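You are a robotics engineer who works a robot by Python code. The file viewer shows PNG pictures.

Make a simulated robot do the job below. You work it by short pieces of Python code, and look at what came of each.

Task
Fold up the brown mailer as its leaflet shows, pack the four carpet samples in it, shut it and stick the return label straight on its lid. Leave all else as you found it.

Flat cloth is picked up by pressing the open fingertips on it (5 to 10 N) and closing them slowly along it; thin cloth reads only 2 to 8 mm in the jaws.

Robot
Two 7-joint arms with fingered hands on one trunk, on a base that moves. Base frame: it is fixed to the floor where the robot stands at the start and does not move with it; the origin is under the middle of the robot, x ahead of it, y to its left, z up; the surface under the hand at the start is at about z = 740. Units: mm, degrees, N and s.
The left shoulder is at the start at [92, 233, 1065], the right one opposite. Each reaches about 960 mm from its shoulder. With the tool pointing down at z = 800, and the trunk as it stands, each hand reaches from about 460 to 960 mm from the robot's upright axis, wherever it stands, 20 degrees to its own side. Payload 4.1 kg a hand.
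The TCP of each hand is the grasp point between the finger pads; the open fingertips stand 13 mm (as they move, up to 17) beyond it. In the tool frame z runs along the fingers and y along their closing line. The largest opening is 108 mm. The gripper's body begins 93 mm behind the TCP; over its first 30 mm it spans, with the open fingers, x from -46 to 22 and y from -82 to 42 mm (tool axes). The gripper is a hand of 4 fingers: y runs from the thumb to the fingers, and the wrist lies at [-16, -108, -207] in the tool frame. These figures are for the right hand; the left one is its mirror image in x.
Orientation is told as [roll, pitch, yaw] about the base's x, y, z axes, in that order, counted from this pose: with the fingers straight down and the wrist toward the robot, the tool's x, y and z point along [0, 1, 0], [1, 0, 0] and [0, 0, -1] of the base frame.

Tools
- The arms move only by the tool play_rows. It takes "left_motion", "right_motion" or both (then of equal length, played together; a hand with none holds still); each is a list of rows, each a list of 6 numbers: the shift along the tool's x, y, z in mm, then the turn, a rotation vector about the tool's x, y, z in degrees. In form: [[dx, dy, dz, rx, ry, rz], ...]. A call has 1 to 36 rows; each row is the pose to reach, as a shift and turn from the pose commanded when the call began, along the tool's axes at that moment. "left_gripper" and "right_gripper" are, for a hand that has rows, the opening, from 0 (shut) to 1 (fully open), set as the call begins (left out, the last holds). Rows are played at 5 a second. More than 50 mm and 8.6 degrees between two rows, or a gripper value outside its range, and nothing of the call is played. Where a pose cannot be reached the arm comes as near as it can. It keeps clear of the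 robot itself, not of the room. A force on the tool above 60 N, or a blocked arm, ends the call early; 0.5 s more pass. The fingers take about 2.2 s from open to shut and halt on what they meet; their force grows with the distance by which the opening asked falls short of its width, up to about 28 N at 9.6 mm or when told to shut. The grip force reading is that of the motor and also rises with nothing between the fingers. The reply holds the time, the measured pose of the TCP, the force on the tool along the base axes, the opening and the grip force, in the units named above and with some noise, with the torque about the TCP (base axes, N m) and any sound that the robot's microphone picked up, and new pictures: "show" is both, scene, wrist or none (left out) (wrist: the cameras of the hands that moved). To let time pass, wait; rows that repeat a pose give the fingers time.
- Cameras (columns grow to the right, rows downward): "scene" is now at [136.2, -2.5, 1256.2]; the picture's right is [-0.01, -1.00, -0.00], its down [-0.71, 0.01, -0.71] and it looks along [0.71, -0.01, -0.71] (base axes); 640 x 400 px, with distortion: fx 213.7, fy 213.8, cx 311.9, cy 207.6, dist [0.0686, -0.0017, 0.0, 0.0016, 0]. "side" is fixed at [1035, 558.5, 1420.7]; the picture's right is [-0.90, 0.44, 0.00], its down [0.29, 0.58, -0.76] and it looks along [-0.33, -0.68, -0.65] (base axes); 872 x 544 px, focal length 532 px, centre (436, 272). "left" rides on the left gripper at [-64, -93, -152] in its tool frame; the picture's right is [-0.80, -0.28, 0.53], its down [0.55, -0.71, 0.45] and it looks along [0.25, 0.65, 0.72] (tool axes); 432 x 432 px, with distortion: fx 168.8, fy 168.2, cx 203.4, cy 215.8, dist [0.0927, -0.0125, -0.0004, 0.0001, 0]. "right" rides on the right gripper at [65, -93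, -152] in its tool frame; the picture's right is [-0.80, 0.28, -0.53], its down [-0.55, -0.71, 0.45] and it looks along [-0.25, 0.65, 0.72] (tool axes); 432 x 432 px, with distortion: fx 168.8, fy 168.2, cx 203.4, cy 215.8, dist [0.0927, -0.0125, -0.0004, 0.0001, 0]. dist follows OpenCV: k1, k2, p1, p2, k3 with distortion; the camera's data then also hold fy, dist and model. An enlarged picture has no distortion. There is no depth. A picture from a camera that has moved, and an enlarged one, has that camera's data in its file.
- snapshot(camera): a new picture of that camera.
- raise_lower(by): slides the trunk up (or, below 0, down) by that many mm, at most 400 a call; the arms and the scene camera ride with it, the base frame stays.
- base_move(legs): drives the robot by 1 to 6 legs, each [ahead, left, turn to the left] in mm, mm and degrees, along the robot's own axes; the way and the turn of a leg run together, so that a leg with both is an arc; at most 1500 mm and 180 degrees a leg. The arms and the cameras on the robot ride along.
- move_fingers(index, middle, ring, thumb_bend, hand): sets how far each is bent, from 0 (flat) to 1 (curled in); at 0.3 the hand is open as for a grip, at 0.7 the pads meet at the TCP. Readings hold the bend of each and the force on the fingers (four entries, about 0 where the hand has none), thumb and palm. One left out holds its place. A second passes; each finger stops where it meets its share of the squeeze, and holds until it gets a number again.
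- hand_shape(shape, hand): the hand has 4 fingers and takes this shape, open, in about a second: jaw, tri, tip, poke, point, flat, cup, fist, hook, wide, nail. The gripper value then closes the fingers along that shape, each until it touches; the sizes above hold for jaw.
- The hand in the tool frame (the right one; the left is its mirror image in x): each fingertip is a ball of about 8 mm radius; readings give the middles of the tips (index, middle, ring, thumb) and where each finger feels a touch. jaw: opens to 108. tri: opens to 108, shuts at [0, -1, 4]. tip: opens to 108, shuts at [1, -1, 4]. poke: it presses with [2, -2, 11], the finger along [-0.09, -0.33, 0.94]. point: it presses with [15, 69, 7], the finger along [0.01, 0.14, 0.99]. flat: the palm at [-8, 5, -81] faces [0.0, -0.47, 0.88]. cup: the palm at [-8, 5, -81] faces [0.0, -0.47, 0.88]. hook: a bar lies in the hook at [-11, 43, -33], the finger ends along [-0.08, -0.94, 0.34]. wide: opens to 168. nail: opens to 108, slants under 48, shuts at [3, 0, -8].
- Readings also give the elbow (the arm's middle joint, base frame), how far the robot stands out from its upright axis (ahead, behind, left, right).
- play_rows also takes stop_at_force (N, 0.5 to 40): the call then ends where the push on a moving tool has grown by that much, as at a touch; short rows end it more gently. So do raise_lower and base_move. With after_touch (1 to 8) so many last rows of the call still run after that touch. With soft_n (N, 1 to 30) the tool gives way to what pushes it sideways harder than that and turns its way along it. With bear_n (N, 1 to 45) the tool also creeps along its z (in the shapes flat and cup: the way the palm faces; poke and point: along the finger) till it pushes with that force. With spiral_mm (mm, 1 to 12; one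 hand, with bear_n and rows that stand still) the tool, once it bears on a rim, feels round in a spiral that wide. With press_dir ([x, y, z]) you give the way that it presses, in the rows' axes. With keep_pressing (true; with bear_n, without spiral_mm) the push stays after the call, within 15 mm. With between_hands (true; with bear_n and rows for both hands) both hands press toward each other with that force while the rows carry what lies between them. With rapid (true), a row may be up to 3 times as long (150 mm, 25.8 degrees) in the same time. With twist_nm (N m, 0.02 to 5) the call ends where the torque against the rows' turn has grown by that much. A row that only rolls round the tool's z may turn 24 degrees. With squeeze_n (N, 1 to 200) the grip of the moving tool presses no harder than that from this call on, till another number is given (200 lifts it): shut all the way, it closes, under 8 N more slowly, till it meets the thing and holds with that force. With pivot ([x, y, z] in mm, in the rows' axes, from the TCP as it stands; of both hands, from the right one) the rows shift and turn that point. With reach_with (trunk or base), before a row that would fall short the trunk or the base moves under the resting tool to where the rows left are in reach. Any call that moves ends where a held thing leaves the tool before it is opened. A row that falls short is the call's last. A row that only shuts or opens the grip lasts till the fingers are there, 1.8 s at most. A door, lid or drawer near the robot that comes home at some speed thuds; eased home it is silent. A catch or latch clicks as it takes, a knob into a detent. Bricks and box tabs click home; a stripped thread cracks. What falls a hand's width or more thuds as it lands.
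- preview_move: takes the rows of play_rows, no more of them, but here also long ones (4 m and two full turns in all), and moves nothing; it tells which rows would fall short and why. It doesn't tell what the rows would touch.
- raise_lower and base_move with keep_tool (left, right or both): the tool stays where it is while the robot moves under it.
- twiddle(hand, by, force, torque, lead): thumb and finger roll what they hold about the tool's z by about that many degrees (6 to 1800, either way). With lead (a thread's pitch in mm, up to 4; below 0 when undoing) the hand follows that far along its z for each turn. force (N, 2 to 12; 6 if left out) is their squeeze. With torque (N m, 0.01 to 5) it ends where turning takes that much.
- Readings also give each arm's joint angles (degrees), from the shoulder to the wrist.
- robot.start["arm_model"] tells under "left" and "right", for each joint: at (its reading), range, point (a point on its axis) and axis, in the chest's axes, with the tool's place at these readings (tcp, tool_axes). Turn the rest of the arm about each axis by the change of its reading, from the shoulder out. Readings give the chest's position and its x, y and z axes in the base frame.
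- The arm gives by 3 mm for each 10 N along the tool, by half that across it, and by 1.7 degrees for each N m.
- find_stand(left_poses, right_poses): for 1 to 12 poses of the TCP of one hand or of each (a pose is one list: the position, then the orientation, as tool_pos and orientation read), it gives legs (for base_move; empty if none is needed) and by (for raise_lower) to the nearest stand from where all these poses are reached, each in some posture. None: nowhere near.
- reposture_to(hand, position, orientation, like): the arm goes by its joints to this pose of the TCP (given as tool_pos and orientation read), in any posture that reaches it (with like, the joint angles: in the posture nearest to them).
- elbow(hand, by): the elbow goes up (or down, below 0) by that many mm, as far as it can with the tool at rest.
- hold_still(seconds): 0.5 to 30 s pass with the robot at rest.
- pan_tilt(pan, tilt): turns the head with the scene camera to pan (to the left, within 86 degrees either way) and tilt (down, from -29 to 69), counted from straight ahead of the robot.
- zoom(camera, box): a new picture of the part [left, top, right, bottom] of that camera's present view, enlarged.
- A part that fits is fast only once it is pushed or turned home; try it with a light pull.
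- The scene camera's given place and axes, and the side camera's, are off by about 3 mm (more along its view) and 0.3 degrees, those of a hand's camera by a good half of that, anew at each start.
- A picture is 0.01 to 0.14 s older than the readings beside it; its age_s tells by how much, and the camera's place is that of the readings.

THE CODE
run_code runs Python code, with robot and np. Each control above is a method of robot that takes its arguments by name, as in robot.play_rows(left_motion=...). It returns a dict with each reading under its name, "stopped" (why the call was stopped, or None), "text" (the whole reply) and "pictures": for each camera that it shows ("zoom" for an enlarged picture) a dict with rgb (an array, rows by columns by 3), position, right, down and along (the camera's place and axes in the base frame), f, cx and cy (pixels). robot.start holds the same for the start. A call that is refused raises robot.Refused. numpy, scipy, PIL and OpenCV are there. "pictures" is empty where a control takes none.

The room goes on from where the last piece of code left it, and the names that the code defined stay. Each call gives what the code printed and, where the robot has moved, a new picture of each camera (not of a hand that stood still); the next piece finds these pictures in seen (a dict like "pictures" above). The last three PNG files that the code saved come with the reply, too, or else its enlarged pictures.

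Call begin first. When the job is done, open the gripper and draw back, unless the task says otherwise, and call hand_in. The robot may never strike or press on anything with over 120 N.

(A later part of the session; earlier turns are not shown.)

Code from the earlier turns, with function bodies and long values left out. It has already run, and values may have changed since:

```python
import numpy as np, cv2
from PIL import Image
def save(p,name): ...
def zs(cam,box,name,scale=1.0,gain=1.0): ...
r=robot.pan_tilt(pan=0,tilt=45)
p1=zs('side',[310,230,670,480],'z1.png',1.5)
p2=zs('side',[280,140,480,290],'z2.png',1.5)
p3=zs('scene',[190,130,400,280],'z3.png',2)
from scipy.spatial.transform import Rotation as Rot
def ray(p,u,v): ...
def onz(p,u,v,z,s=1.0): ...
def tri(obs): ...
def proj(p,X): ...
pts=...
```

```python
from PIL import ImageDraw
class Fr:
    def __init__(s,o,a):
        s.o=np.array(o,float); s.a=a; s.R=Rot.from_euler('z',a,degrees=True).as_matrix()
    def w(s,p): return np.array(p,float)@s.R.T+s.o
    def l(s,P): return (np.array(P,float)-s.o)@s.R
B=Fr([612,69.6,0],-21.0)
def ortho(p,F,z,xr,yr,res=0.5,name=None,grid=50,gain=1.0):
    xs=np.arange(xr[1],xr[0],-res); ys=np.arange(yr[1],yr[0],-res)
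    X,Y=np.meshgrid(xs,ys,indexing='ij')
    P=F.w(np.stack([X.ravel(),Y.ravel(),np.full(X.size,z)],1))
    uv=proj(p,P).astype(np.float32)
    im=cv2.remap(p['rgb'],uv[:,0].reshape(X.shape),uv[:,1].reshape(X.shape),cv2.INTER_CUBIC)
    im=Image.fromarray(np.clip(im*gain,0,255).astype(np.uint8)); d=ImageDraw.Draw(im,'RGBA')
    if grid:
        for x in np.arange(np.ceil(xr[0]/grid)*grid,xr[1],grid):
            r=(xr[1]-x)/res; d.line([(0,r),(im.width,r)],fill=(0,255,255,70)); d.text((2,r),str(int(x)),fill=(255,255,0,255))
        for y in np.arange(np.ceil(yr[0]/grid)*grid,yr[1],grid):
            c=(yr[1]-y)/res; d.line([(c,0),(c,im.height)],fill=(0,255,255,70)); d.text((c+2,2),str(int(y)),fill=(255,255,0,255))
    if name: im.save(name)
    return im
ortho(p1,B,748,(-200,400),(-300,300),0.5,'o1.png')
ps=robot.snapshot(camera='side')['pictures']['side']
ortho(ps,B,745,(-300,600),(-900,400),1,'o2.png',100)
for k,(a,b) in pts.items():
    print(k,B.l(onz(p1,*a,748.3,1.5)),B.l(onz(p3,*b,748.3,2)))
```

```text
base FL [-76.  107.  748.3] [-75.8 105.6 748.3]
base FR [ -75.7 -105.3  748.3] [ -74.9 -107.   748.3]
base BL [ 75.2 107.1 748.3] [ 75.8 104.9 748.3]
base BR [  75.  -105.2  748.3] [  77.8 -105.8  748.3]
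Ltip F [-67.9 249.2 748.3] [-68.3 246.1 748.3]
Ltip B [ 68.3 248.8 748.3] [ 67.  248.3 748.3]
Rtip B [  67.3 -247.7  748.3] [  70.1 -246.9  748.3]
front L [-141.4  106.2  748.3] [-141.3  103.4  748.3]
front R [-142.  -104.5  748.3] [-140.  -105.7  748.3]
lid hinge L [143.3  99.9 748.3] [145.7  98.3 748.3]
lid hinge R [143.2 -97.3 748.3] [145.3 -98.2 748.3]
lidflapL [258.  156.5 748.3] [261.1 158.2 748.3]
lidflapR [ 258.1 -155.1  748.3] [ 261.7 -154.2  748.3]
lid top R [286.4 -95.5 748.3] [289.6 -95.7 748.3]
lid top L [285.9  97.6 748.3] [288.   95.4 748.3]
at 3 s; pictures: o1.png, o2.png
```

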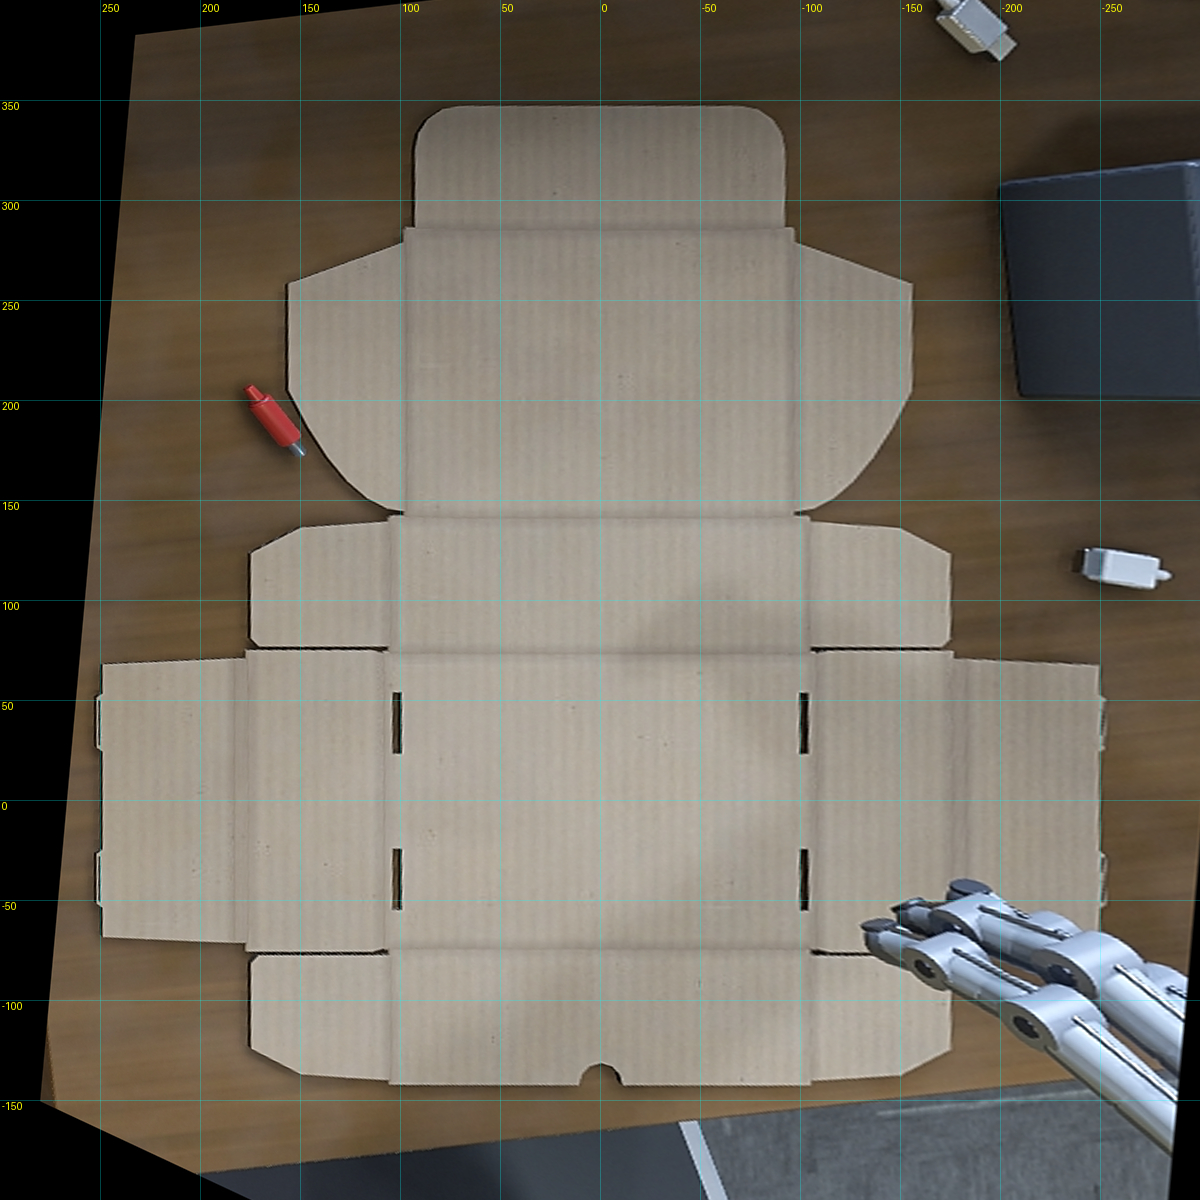

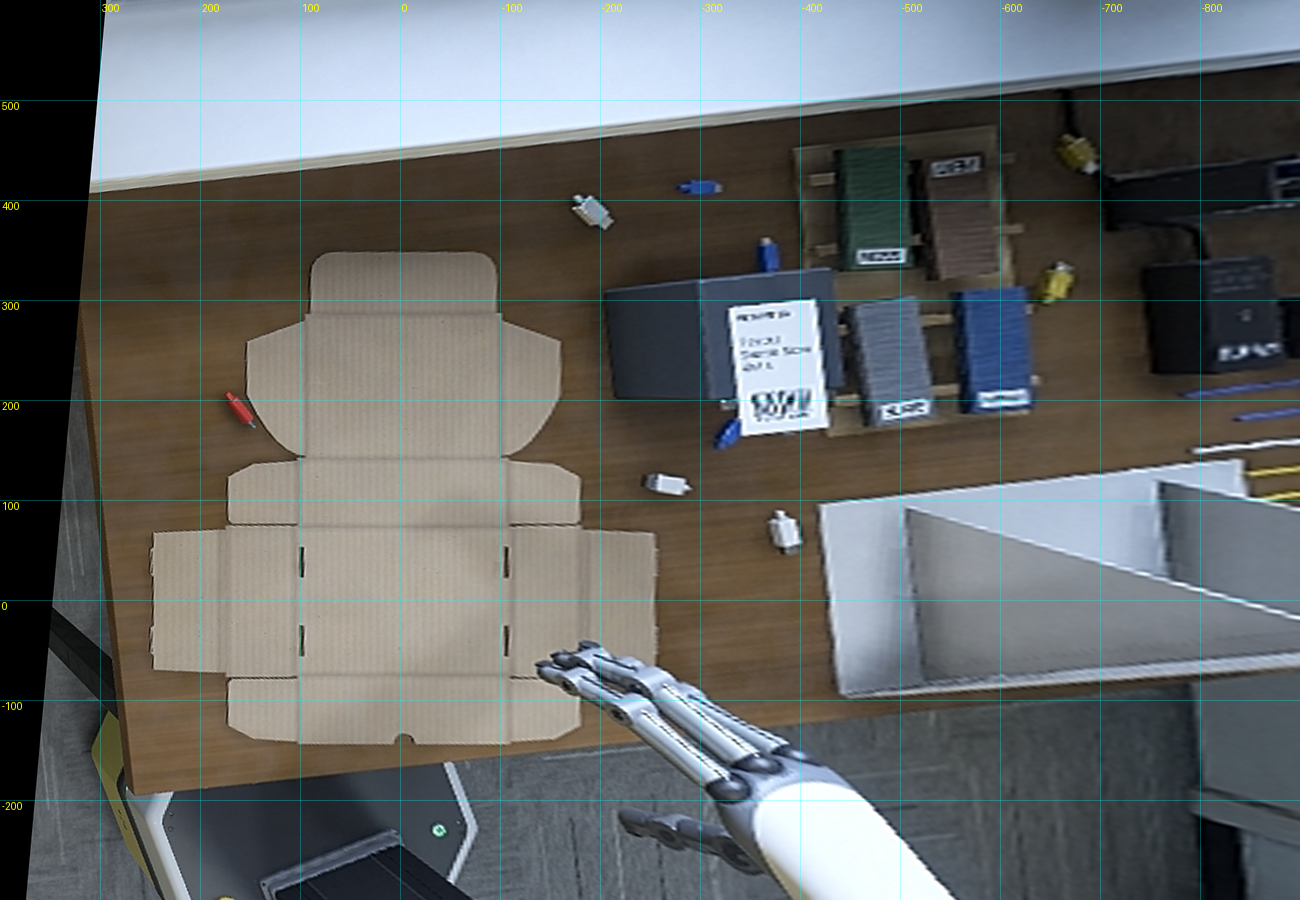

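```python
import time
sc=robot.snapshot(camera='scene')['pictures']['scene']
X,e=tri([(sc,481,159,1),(ps,451,54,1)]);print('leaflet top',X,B.l(X),e)
for k,a,b in [('label FL',(886,460),(1068,270)),('label FR',(854,344),(1196,290)),('label BL',(567,494),(1076,167)),('label BR',(550,375),(1194,182)),('block top BL',(496,542),(1049,146)),('block top BR',(473,358),(1225,168))]:
    X,e=tri([(p2,*a,1.5),(p3,*b,2)]);print(k,X,B.l(X),e)
R0=np.array([[0,1,0],[1,0,0],[0,0,-1]],float).T
def o2R(o): return Rot.from_euler('xyz',o,degrees=True).as_matrix()@R0
def R2o(R): return Rot.from_matrix(R@R0.T).as_euler('xyz',degrees=True)
print(robot.start['text'][:200])
```

```text
leaflet top [ 535.1 -363.9 1036.7] [  83.6 -432.3 1036.7] [38.8, 38.8]
label FL [ 688.2 -209.4  822. ] [ 171.1 -233.2  822. ] [0.9, 0.9]
label FR [ 667.8 -281.5  822.8] [ 177.9 -307.8  822.8] [0.9, 0.9]
label BL [ 797.9 -237.7  823.9] [ 283.7 -220.3  823.9] [0.9, 0.9]
label BR [ 777.8 -311.2  824.4] [ 291.3 -296.   824.4] [1.7, 1.7]
block top BL [ 828.4 -226.   821.1] [ 308.  -198.5  821.1] [1.1, 1.1]
block top BR [ 798.5 -338.9  821.6] [ 320.5 -314.6  821.6] [1.9, 1.9]
time: 0.0
left_tool_pos: [580.4, 98.9, 929.7]
left_orientation: [0.0, 0.1, 0.0]
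left_force: [-0.2, 0.0, -0.5]
left_wrist_torque: [0.0, 0.01, 0.01]
left_width: 107.7
left_finger_force: 0.1
left_shape:
at 3 s; pictures: none, as the robot has not moved
```

```python
X,e=tri([(sc,481,159,1),(ps,474,97,1)]);print('leaflet top',X,B.l(X),e)
from scipy.spatial.transform import Slerp
S={'last':robot.start,'cmd':{}}
def upd(r,sync=()):
    S['last']=r
    for h in sync: S['cmd'][h]=(np.array(r[h+'_tool_pos'],float),o2R(r[h+'_orientation']))
    return r
upd(robot.hold_still(seconds=0.5),('left','right'))
def meas(h):
    r=S['last']; return np.array(r[h+'_tool_pos'],float),o2R(r[h+'_orientation'])
def cmd(h): return S['cmd'][h]
def interp(start,wps,step=30,astep=6,n=None):
    out=[];p,R=start
    for i,(q,Q) in enumerate(wps):
        rv=Rot.from_matrix(R.T@Q).as_rotvec()
        k=n[i] if n is not None else max(1,int(np.ceil(max(np.linalg.norm(q-p)/step,np.degrees(np.linalg.norm(rv))/astep)-1e-6)))
        for j in range(1,k+1):
            t=j/k; out.append((p+(q-p)*t,R@Rot.from_rotvec(rv*t).as_matrix()))
        p,R=q,Q
    return out
def nsteps(start,wps,step,astep):
    p,R=start;ns=[]
    for q,Q in wps:
        rv=Rot.from_matrix(R.T@Q).as_rotvec()
        ns.append(max(1,int(np.ceil(max(np.linalg.norm(q-p)/step,np.degrees(np.linalg.norm(rv))/astep)-1e-6))));p,R=q,Q
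    return ns
def torows(start,poses):
    p,R=start
    return [list(map(float,np.r_[R.T@(q-p),np.degrees(Rot.from_matrix(R.T@Q).as_rotvec())])) for q,Q in poses]
def brief(r,hs=('left','right')):
    for h in hs:
        p=np.array(r[h+'_tool_pos']);R=o2R(r[h+'_orientation'])
        print(h,'B',B.l(p),'rpyB',R2o(B.R.T@R),'F',np.array(r[h+'_force'])@B.R,'w',r[h+'_width'],'ff',r[h+'_finger forces'],'q',np.round(r[h+'_joint angles']).astype(int))
    ex=[l for l in r['text'].split('\n') if not l.startswith(('left_','right_','time','trunk','robot x','stands','chest','head'))]
    if r['stopped'] or ex: print('  >>',r['stopped'],ex)
def go(left=None,right=None,step=30,astep=6,quiet=False,lg=None,rg=None,**kw):
    W={h:w for h,w in (('left',left),('right',right)) if w is not None}
    W={h:([w] if isinstance(w,tuple) else w) for h,w in W.items()}
    ns=np.max([nsteps(cmd(h),w,step,astep) for h,w in W.items()],0)
    P={h:interp(cmd(h),w,n=ns) for h,w in W.items()}
    N=int(sum(ns));i=0
    while i<N:
        m=int(np.ceil((N-i)/np.ceil((N-i)/36)))
        a={h+'_motion':torows(cmd(h),P[h][i:i+m]) for h in W}
        if i==0:
            if lg is not None:a['left_gripper']=lg
            if rg is not None:a['right_gripper']=rg
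        r=robot.play_rows(**a,**kw); upd(r)
        bad=False
        for h in W:
            S['cmd'][h]=P[h][i+m-1]
            p,R=meas(h);q,Q=cmd(h)
            e=np.linalg.norm(p-q);ea=np.degrees(Rot.from_matrix(R.T@Q).magnitude())
            if r['stopped'] or 'bear_n' in kw or 'soft_n' in kw: upd(r,(h,))
            elif e>6 or ea>3: print('!! off',h,round(e,1),round(ea,1)); upd(r,(h,)); bad=True
        if r['stopped'] or bad: break
        i+=m
    if not quiet or r['stopped']: brief(r,list(W))
    return r
def PB(p,rpy,off=(0,0,0),F=None):
    F=F or B
    R=F.R@o2R(rpy); return (F.w(p)-R@np.array(off,float),R)
def shift(h,d,F=None):
    F=F or B
    p,R=cmd(h); return (p+F.R@np.array(d,float),R)
def prev(left=None,right=None):
    a={}
    for h,w in (('left',left),('right',right)):
        if w is None: continue
        w=[w] if isinstance(w,tuple) else w
        a[h+'_motion']=torows(cmd(h),w)
    return robot.preview_move(**a)['text']
brief(S['last'])
print(prev(right=[shift('right',[0,0,50])]))
```

```text
leaflet top [ 515.9 -334.5 1004. ] [  55.1 -411.7 1004. ] [6.5, 6.5]
left B [-39.9  16.2 929.9] rpyB [ 0.   0.1 21. ] F [0.1 0.4 0.4] w 107.7 ff [0.0, 0.0, 0.1, 0.0, 0.1, 0.0] q [  92   58  -69  112 -111   84 -104]
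right B [  74.7 -426.9 1033.4] rpyB [ 0.2  0.  20.9] F [-0.5 -0.7 -0.1] w 107.6 ff [0.0, 0.1, 0.0, 0.1, 0.1, 0.0] q [  54   87  -18  111  -96   89 -143]
every row is in reach
right fingertips at the last pose, as now bent (base frame): [[589.0, -345.0, 1081.0], [590.0, -364.0, 1081.0], [590.0, -382.0, 1085.0], [467.0, -361.0, 1083.0]]
at 3 s; pictures: scene, side
```

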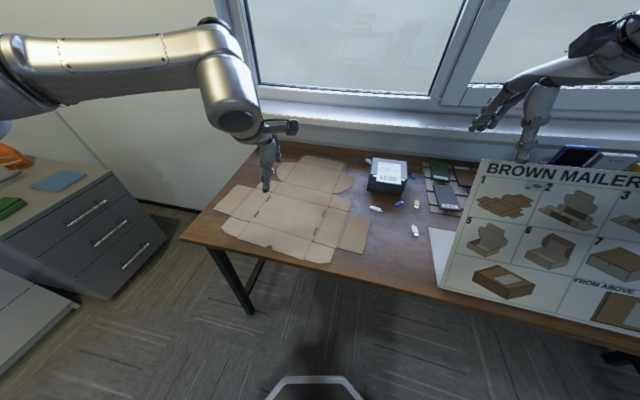

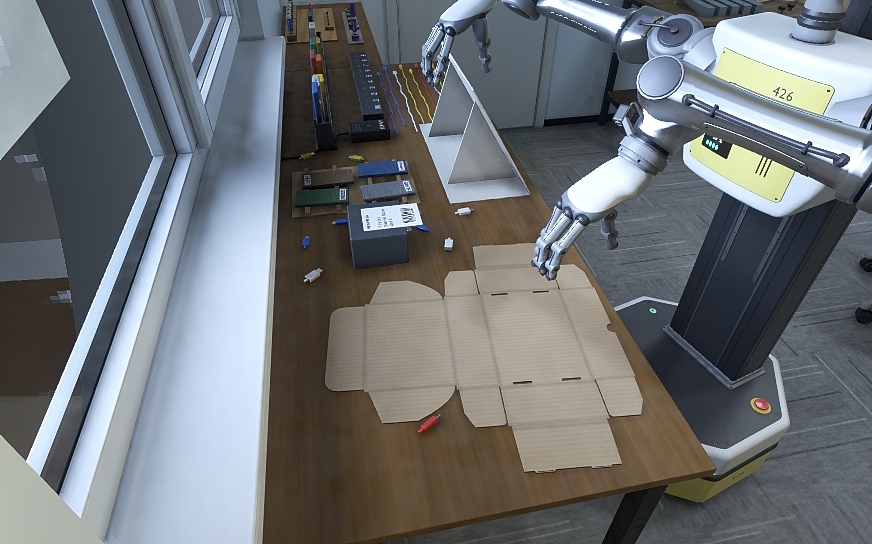

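```python
go(right=shift('right',[0,0,50]))
p,R=cmd('right'); go(right=(p+np.array([0,160,0]),R))
def drive(x,y,hd,F=None,**kw):
    F=F or B
    rx,ry,rh=S['last']['robot x, y, heading']
    T=F.w([x,y,0]); d=Rot.from_euler('z',-rh,degrees=True).apply(T-np.array([rx,ry,0]))
    dh=F.a+hd-rh
    legs=[]
    if np.linalg.norm(d)>3: legs.append([float(d[0]),float(d[1]),0])
    if abs(dh)>0.5: legs.append([0,0,float(dh)])
    r=robot.base_move(legs=legs,**kw); upd(r,('left','right'))
    rx,ry,rh=r['robot x, y, heading']; print('robot',F.l([rx,ry,0]),rh-F.a,r['stopped']); return r
r=drive(-580,0,0); brief(r)
```

```text
right B [  73.6 -425.6 1085.4] rpyB [ 0.2  0.1 20.9] F [ 0.1  0.4 -0.2] w 107.6 ff [0.0, 0.1, 0.1, 0.0, 0.0, 0.0] q [  62   86  -19  106  -94   96 -145]
  >> None ["right joints allow a turn about the tool's z of: [160.0, -20.0]"]
right B [  15.2 -278.1 1083. ] rpyB [ 0.2  0.  20.9] F [ 0.5 -0.1  0.6] w 107.6 ff [0.0, 0.0, 0.1, 0.0, 0.1, 0.0] q [  87   70  -40  112  -98  102 -121]
  >> None ["right joints allow a turn about the tool's z of: [320.0, -40.0]"]
robot [-552.5 -208.7    0. ] 21.2 stopped in leg 1: the robot was blocked (the scanner: something stands in the base's way); the commanded pose is now the measured one
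left B [-50.9  90.  931.3] rpyB [ 0.   0.1 21. ] F [-0.1  0.2  0. ] w 107.7 ff [0.1, 0.0, 0.0, 0.0, 0.0, 0.0] q [  92   58  -69  112 -111   84 -104]
right B [   5.4 -206.5 1082.7] rpyB [ 0.2  0.  20.9] F [-0.3 -0.4  0. ] w 107.6 ff [0.1, 0.0, 0.0, 0.0, 0.0, 0.1] q [  87   70  -40  112  -98  102 -121]
  >> stopped in leg 1: the robot was blocked (the scanner: something stands in the base's way); the commanded pose is now the measured one ['stops so far: 1', "stopped in leg 1: the robot was blocked (the scanner: something stands in the base's way); the commanded pose is now the measured one"]
at 11 s; pictures: scene, right, left, side
```

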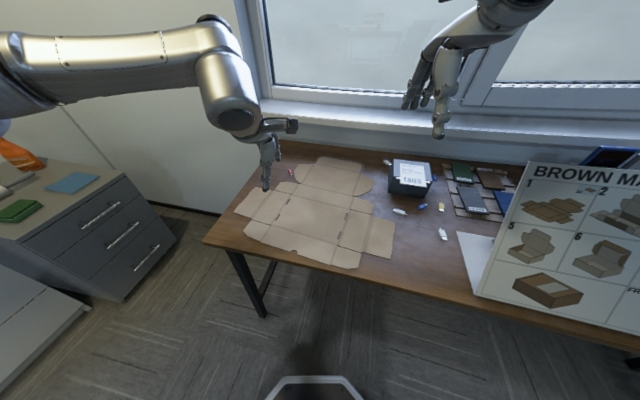

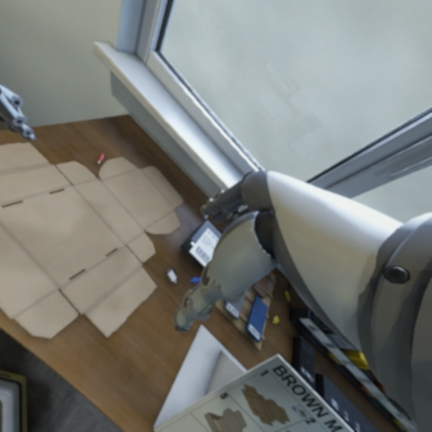

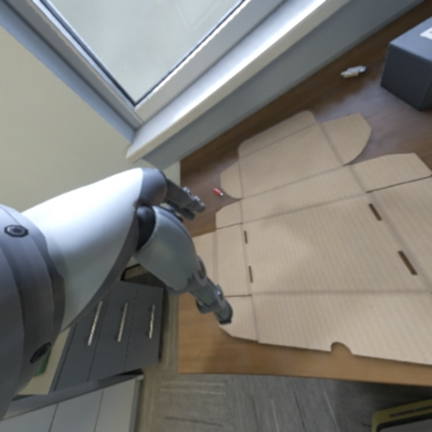

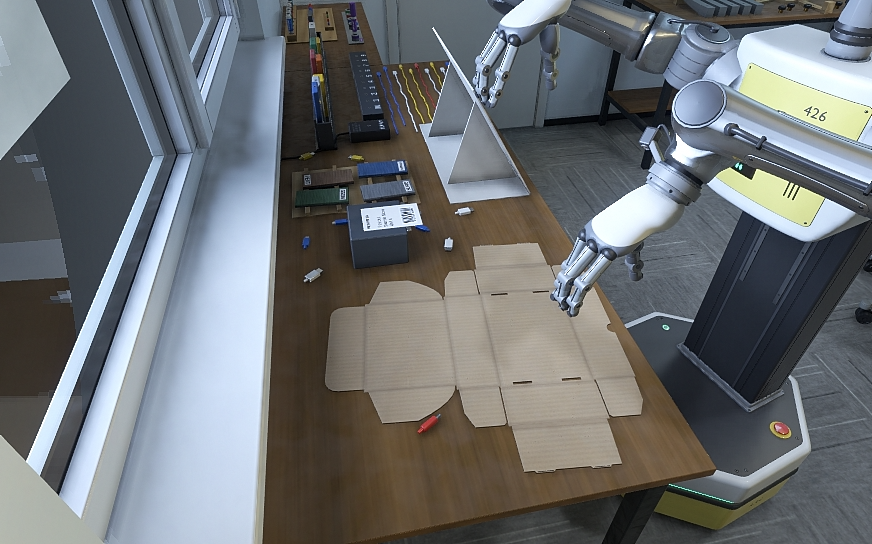

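```python
r=robot.pan_tilt(pan=80,tilt=65); upd(r)
Image.fromarray(r['pictures']['scene']['rgb']).resize((1280,800),Image.LANCZOS).save('a.png'); pl=r['pictures']['scene']
r=robot.pan_tilt(pan=30,tilt=69); upd(r)
Image.fromarray(r['pictures']['scene']['rgb']).resize((1280,800),Image.LANCZOS).save('b.png'); pl2=r['pictures']['scene']
```

```text
at 15 s; pictures: scene, side, a.png, b.png
```

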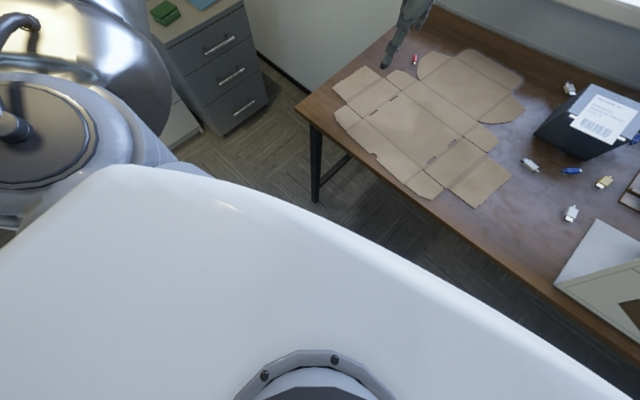

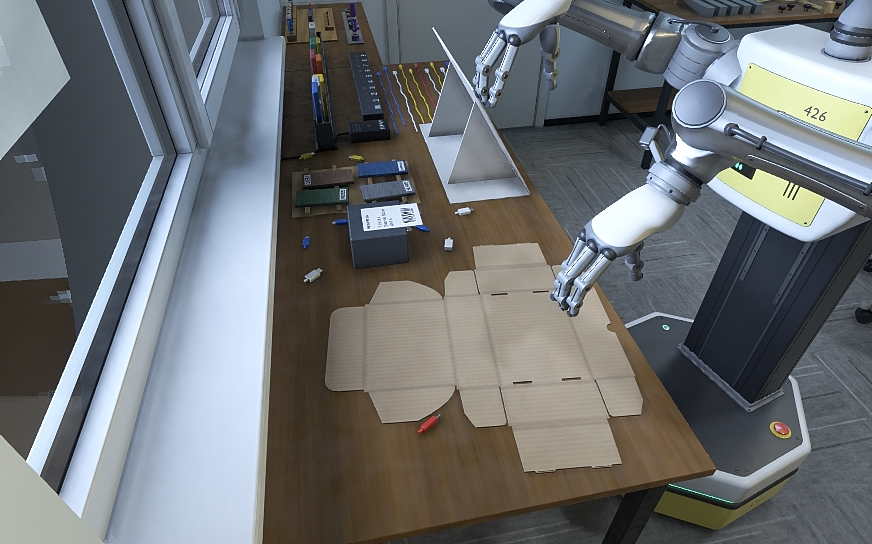

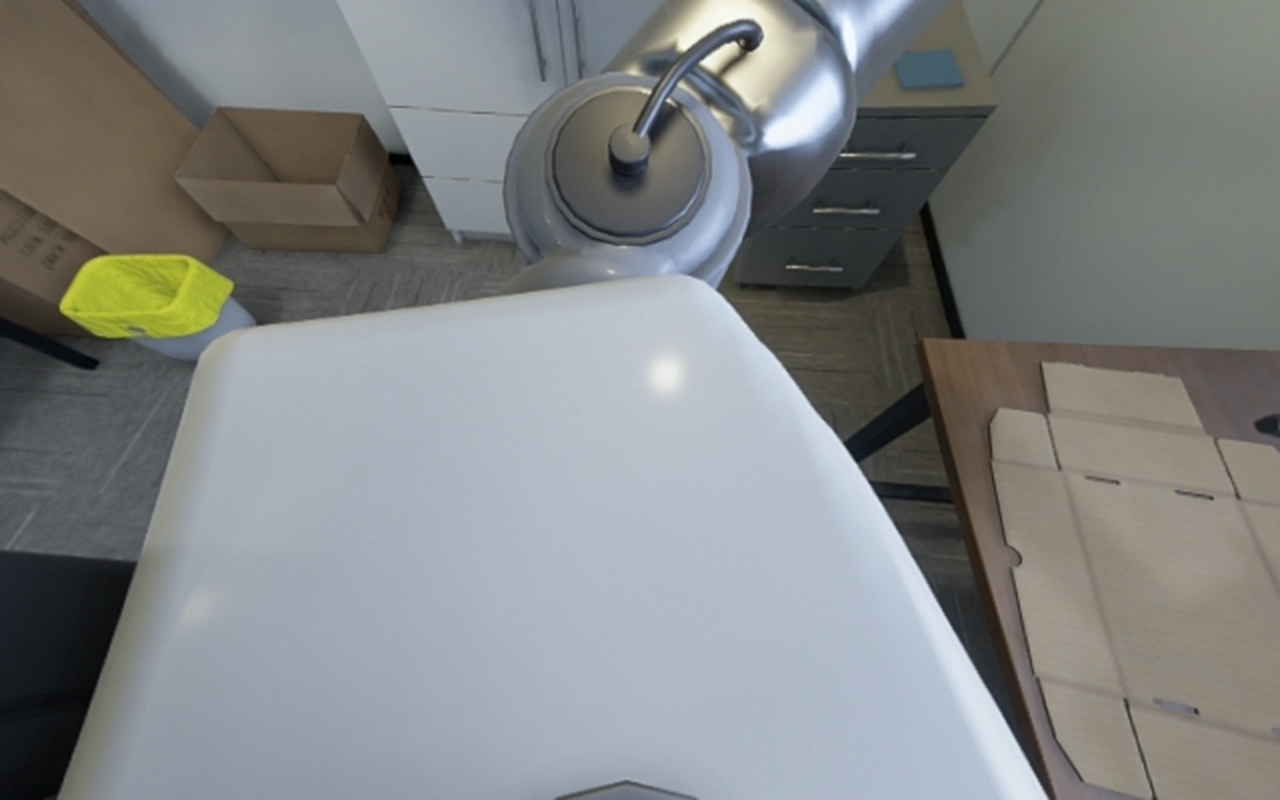

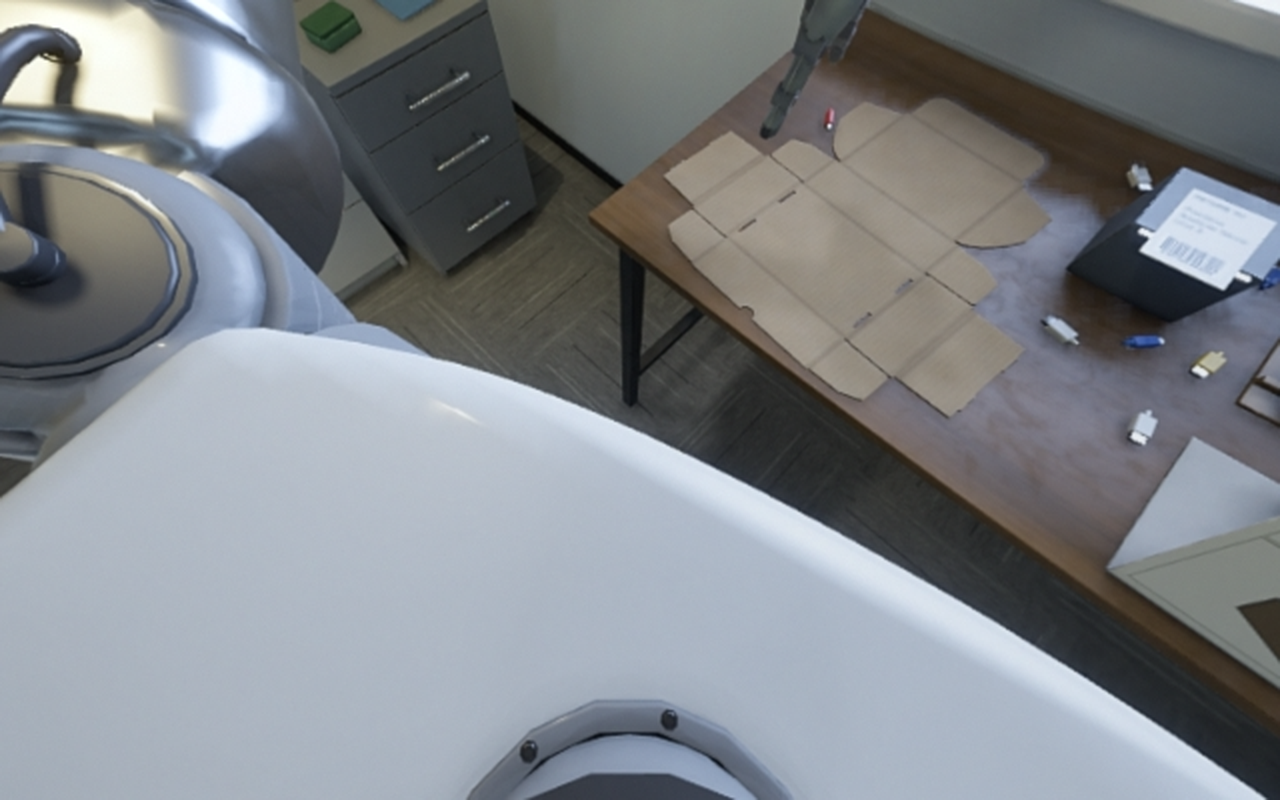

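```python
print('leg',B.l(onz(pl2,630,402,0,2)), onz(pl2,630,402,0,2))
r=robot.pan_tilt(pan=0,tilt=45); upd(r); sc=r['pictures']['scene']
ps=robot.snapshot(camera='side')['pictures']['side']
print(r['robot x, y, heading'],r['stands out'])
for z in (0,150,200,250,300):
    print(z,onz(sc,283,377,z),onz(sc,345,377,z),onz(ps,715,528,z),onz(ps,810,445,z),onz(ps,660,312,z),onz(ps,740,508,z))
p=zs('side',[600,280,872,544],'a.png',1.2)
```

```text
leg [-131.   243.2    0. ] [576.8 343.6   0. ]
[21.4, 72.8, 0.2] [661.0, 289.0, 508.0, 586.0]
0 [316.6 201.9   0. ] [316.8 -78.5   0. ] [101.2 319.9   0. ] [-346.8  268.5    0. ] [-353.  -351.9    0. ] [ -2.  311.1  -0. ]
150 [297.  186.2 150. ] [297.2 -60.7 150. ] [199.8 345.1 150. ] [-200.9  299.1  150. ] [-206.5 -255.8  150. ] [107.5 337.3 150. ]
200 [290.5 180.9 200. ] [290.7 -54.8 200. ] [232.7 353.5 200. ] [-152.3  309.3  200. ] [-157.6 -223.7  200. ] [144. 346. 200.]
250 [284.  175.6 250. ] [284.1 -48.8 250. ] [265.5 361.9 250. ] [-103.7  319.5  250. ] [-108.8 -191.7  250. ] [180.5 354.7 250. ]
300 [277.4 170.4 300. ] [277.6 -42.9 300. ] [298.4 370.3 300. ] [-55.  329.8 300. ] [ -59.9 -159.6  300. ] [217.  363.4 300. ]
at 16 s; pictures: scene, side, a.png
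```

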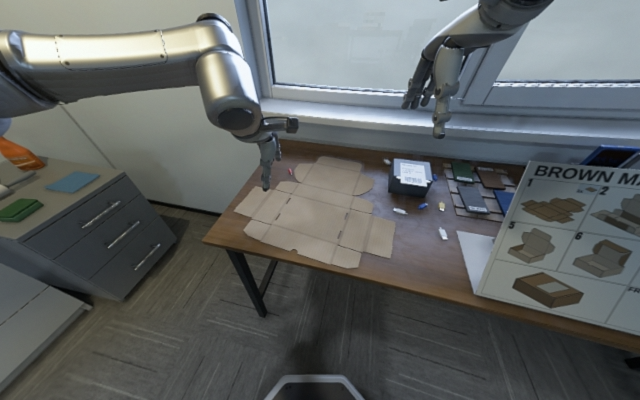

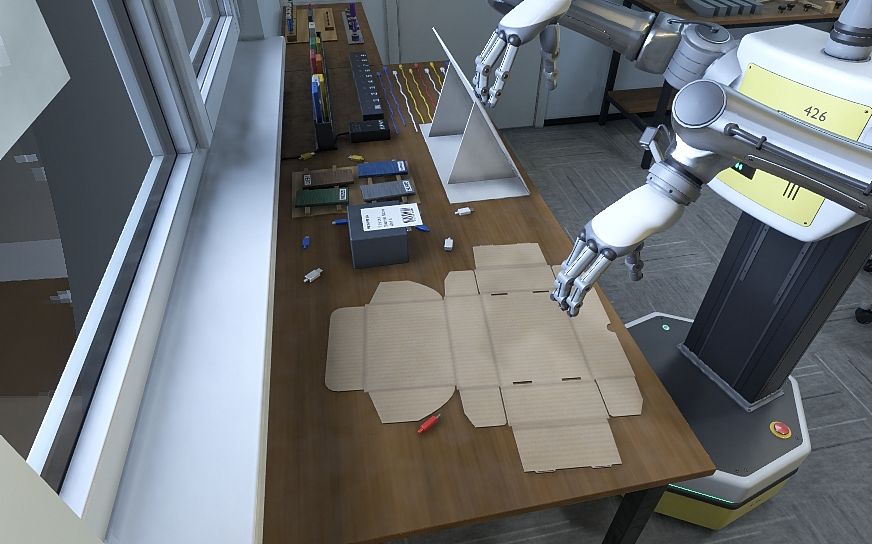

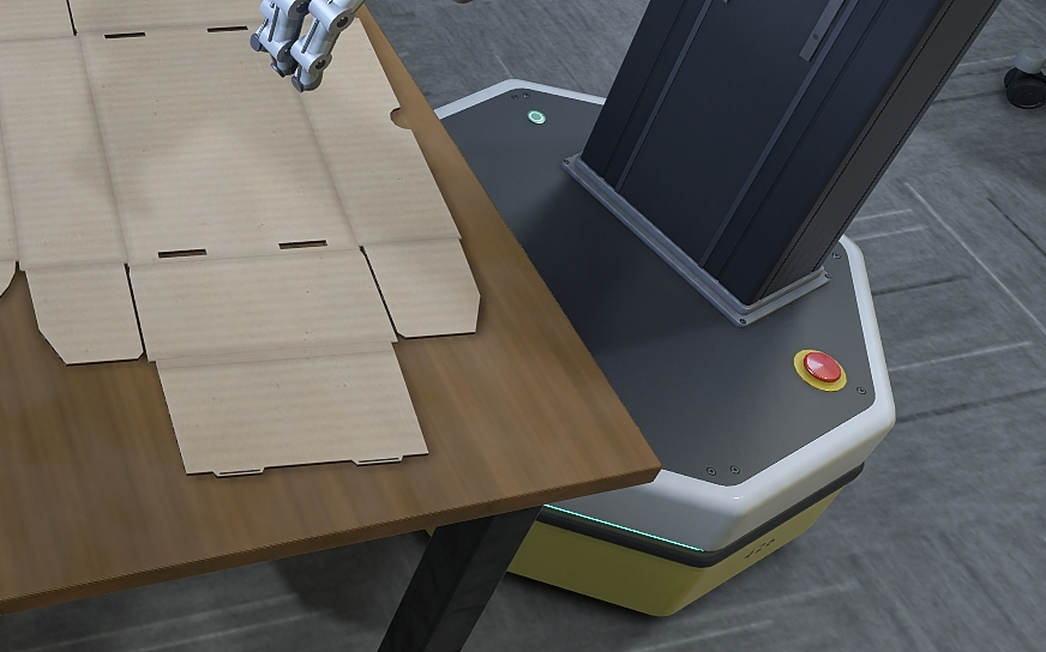

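```python
W0=Fr([0,0,0],0)
t=PB([430,520,1000],[0,15,70],F=W0)
print(prev(left=t))
```

```text
every row is in reach
left fingertips at the last pose, as now bent (base frame): [[456.0, 571.0, 981.0], [439.0, 578.0, 981.0], [422.0, 585.0, 985.0], [401.0, 466.0, 1014.0]]
at 16 s; pictures: scene, side
```

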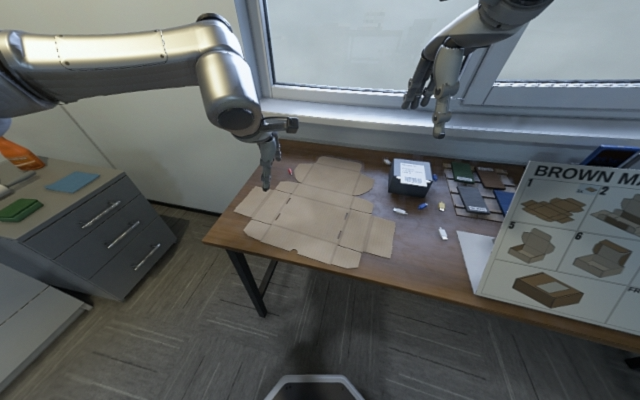

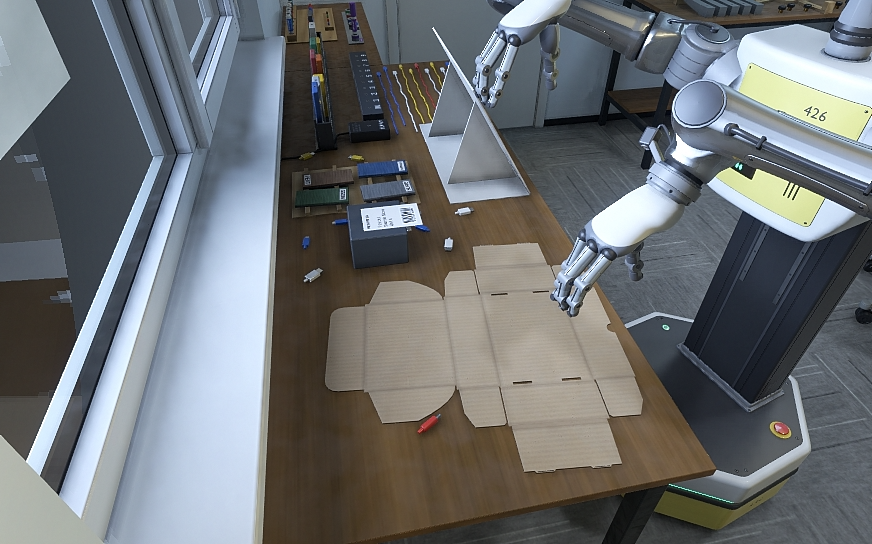

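```python
L0=cmd('left')
t=PB([480,450,1000],[0,25,55],F=W0)
r=go(left=t,show='wrist')
Image.fromarray(r['pictures']['left']['rgb']).resize((864,864),Image.LANCZOS).save('a.png'); pl=r['pictures']['left']
```

```text
left B [-262.8  306.4  999.8] rpyB [ 0.  25.  75.8] F [0.3 0.6 0.4] w 107.7 ff [0.0, 0.0, 0.1, 0.0, 0.0, 0.0] q [ 84  97 -63 109 -81 101 -94]
  >> None ["left joints allow a turn about the tool's z of: [60.0, -100.0]", 'stops so far: 1']
at 20 s; pictures: scene, left, side, a.png
```

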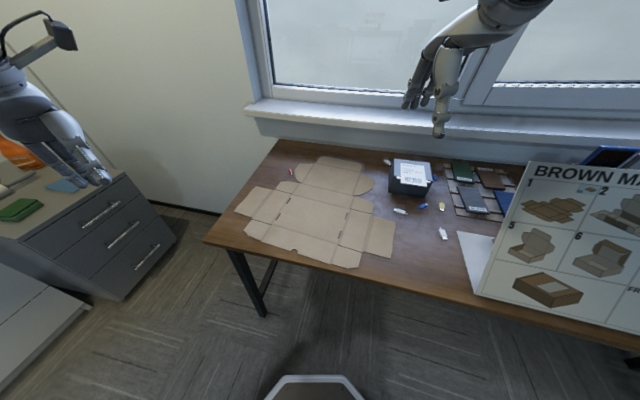

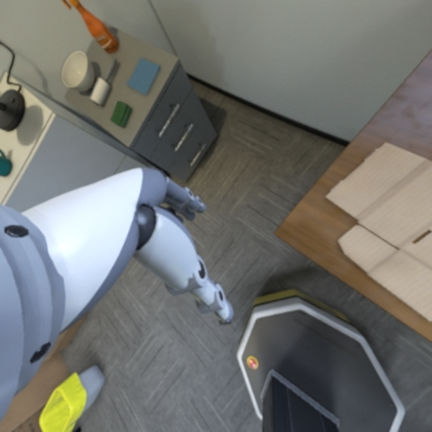

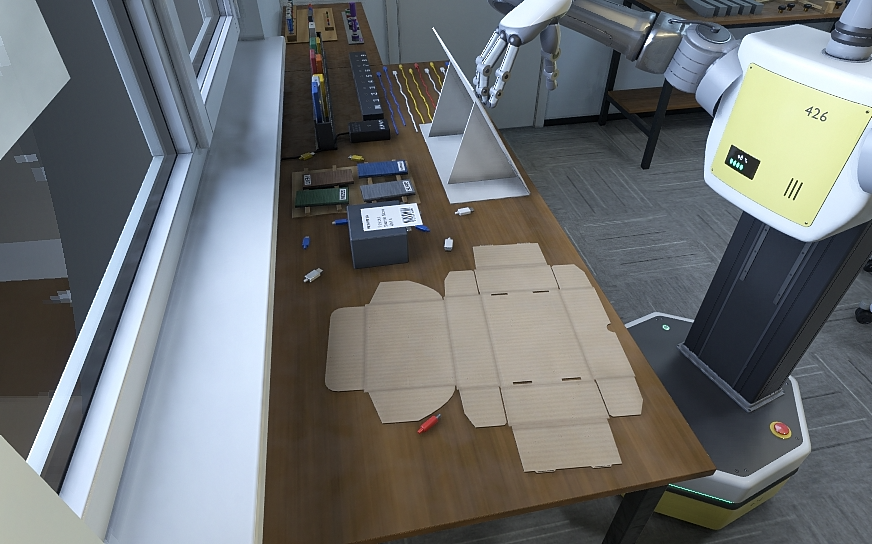

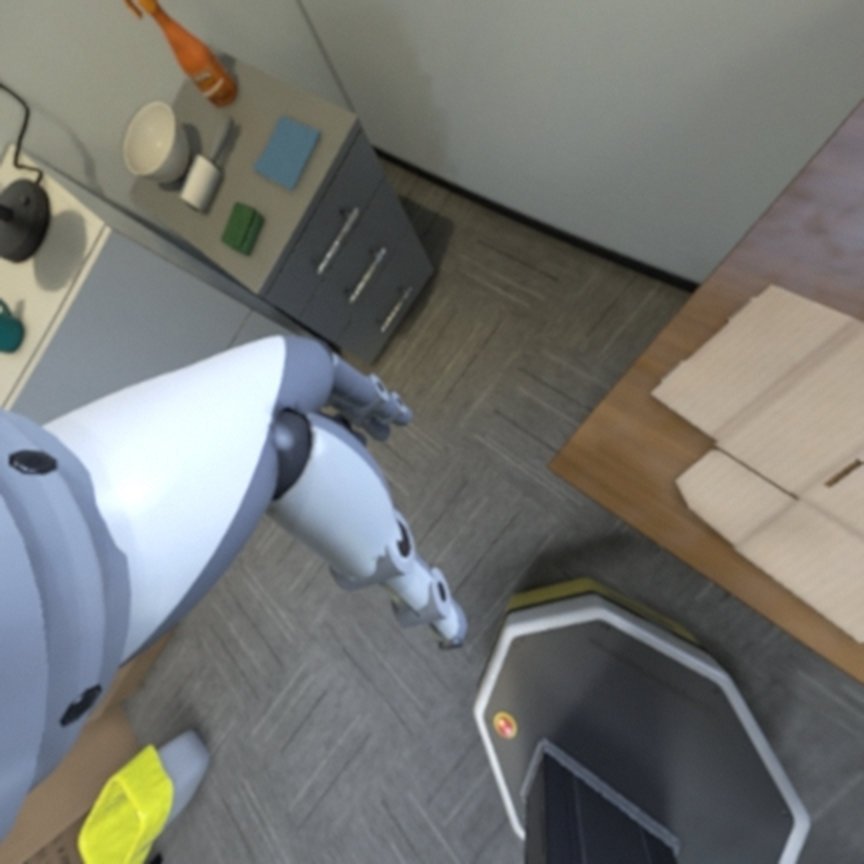

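```python
go(left=PB([600,250,1000],[0,0,0],F=W0))
r=robot.base_move(legs=[[-50,20,0],[0,0,-21.2]]); upd(r,('left','right')); print(r['stopped'],r['robot x, y, heading'])
r=drive(-600,0,0); brief(r)
```

```text
left B [ -76.8  162.7 1001. ] rpyB [-0.1  0.2 21.1] F [-0.7 -0.1 -0.4] w 107.7 ff [0.1, 0.1, 0.1, 0.0, 0.1, 0.0] q [  92   70  -62  110 -102   84 -118]
  >> None ["left joints allow a turn about the tool's z of: [40.0, -320.0]", 'stops so far: 1']
stopped in leg 2: the robot was blocked (the scanner: something stands in the base's way); the commanded pose is now the measured one [-34.1, 88.7, -5.6]
robot [-610.1 -213.6    0. ] 15.4 stopped in leg 1: the robot was blocked (the scanner: something stands in the base's way); the commanded pose is now the measured one
left B [ -96.9  116.2 1001.3] rpyB [-0.1  0.  15.5] F [ 0.2 -0.6  0.7] w 107.8 ff [0.0, 0.0, 0.0, 0.0, 0.0, 0.0] q [  92   70  -62  111 -103   84 -118]
right B [ -50.4 -260.5 1083.5] rpyB [ 0.   0.1 15.4] F [ 0.1  0.4 -0.1] w 107.6 ff [0.0, 0.1, 0.1, 0.1, 0.1, 0.0] q [  87   70  -40  112  -98  102 -121]
  >> stopped in leg 1: the robot was blocked (the scanner: something stands in the base's way); the commanded pose is now the measured one ['stops so far: 3', "stopped in leg 1: the robot was blocked (the scanner: something stands in the base's way); the commanded pose is now the measured one"]
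at 28 s; pictures: scene, right, left, side
```

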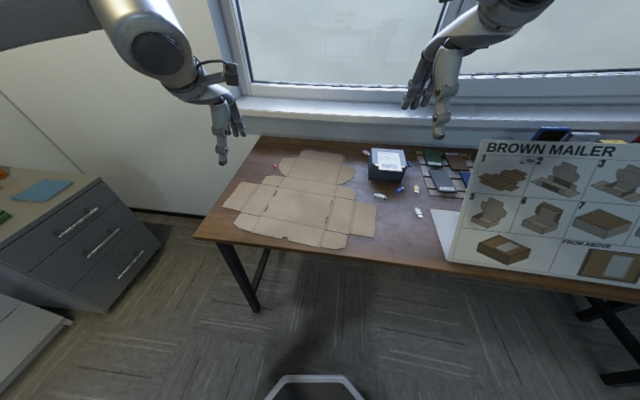

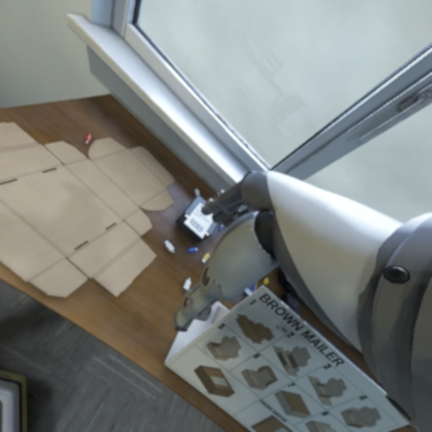

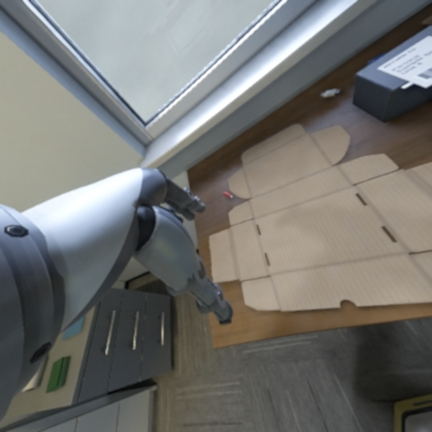

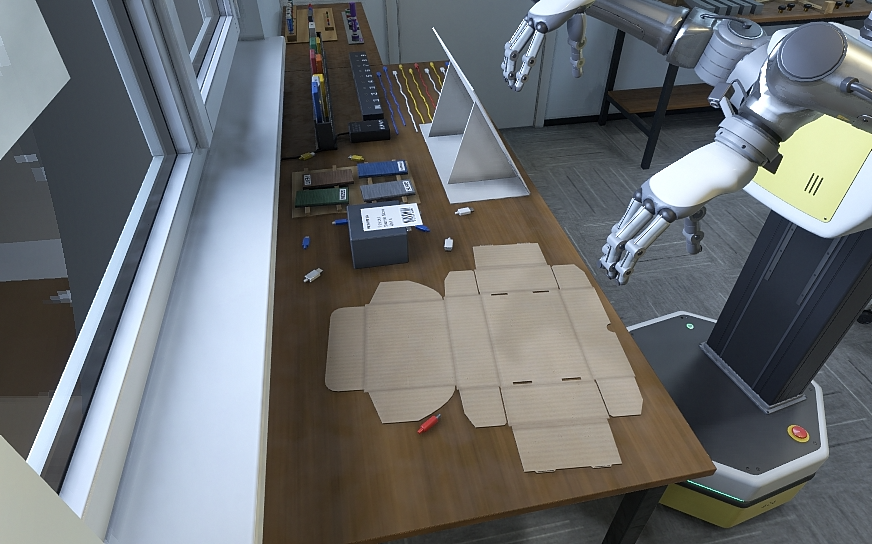

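```python
P=np.array([680,130,980.]); C=np.array(ps['position']); xv=(C-P)/np.linalg.norm(C-P)
zv=np.array([0.8,-0.15,-0.6]); zv-=xv*(zv@xv); zv/=np.linalg.norm(zv); Rt=np.stack([xv,np.cross(zv,xv),zv],1)
print(R2o(Rt)); print(prev(left=(P,Rt)))
```

```text
[ 48.2 -33.6 -71.3]
every row is in reach
left fingertips at the last pose, as now bent (base frame): [[695.0, 74.0, 1006.0], [705.0, 85.0, 1019.0], [710.0, 96.0, 1032.0], [669.0, 181.0, 950.0]]
at 28 s; pictures: scene, side
```

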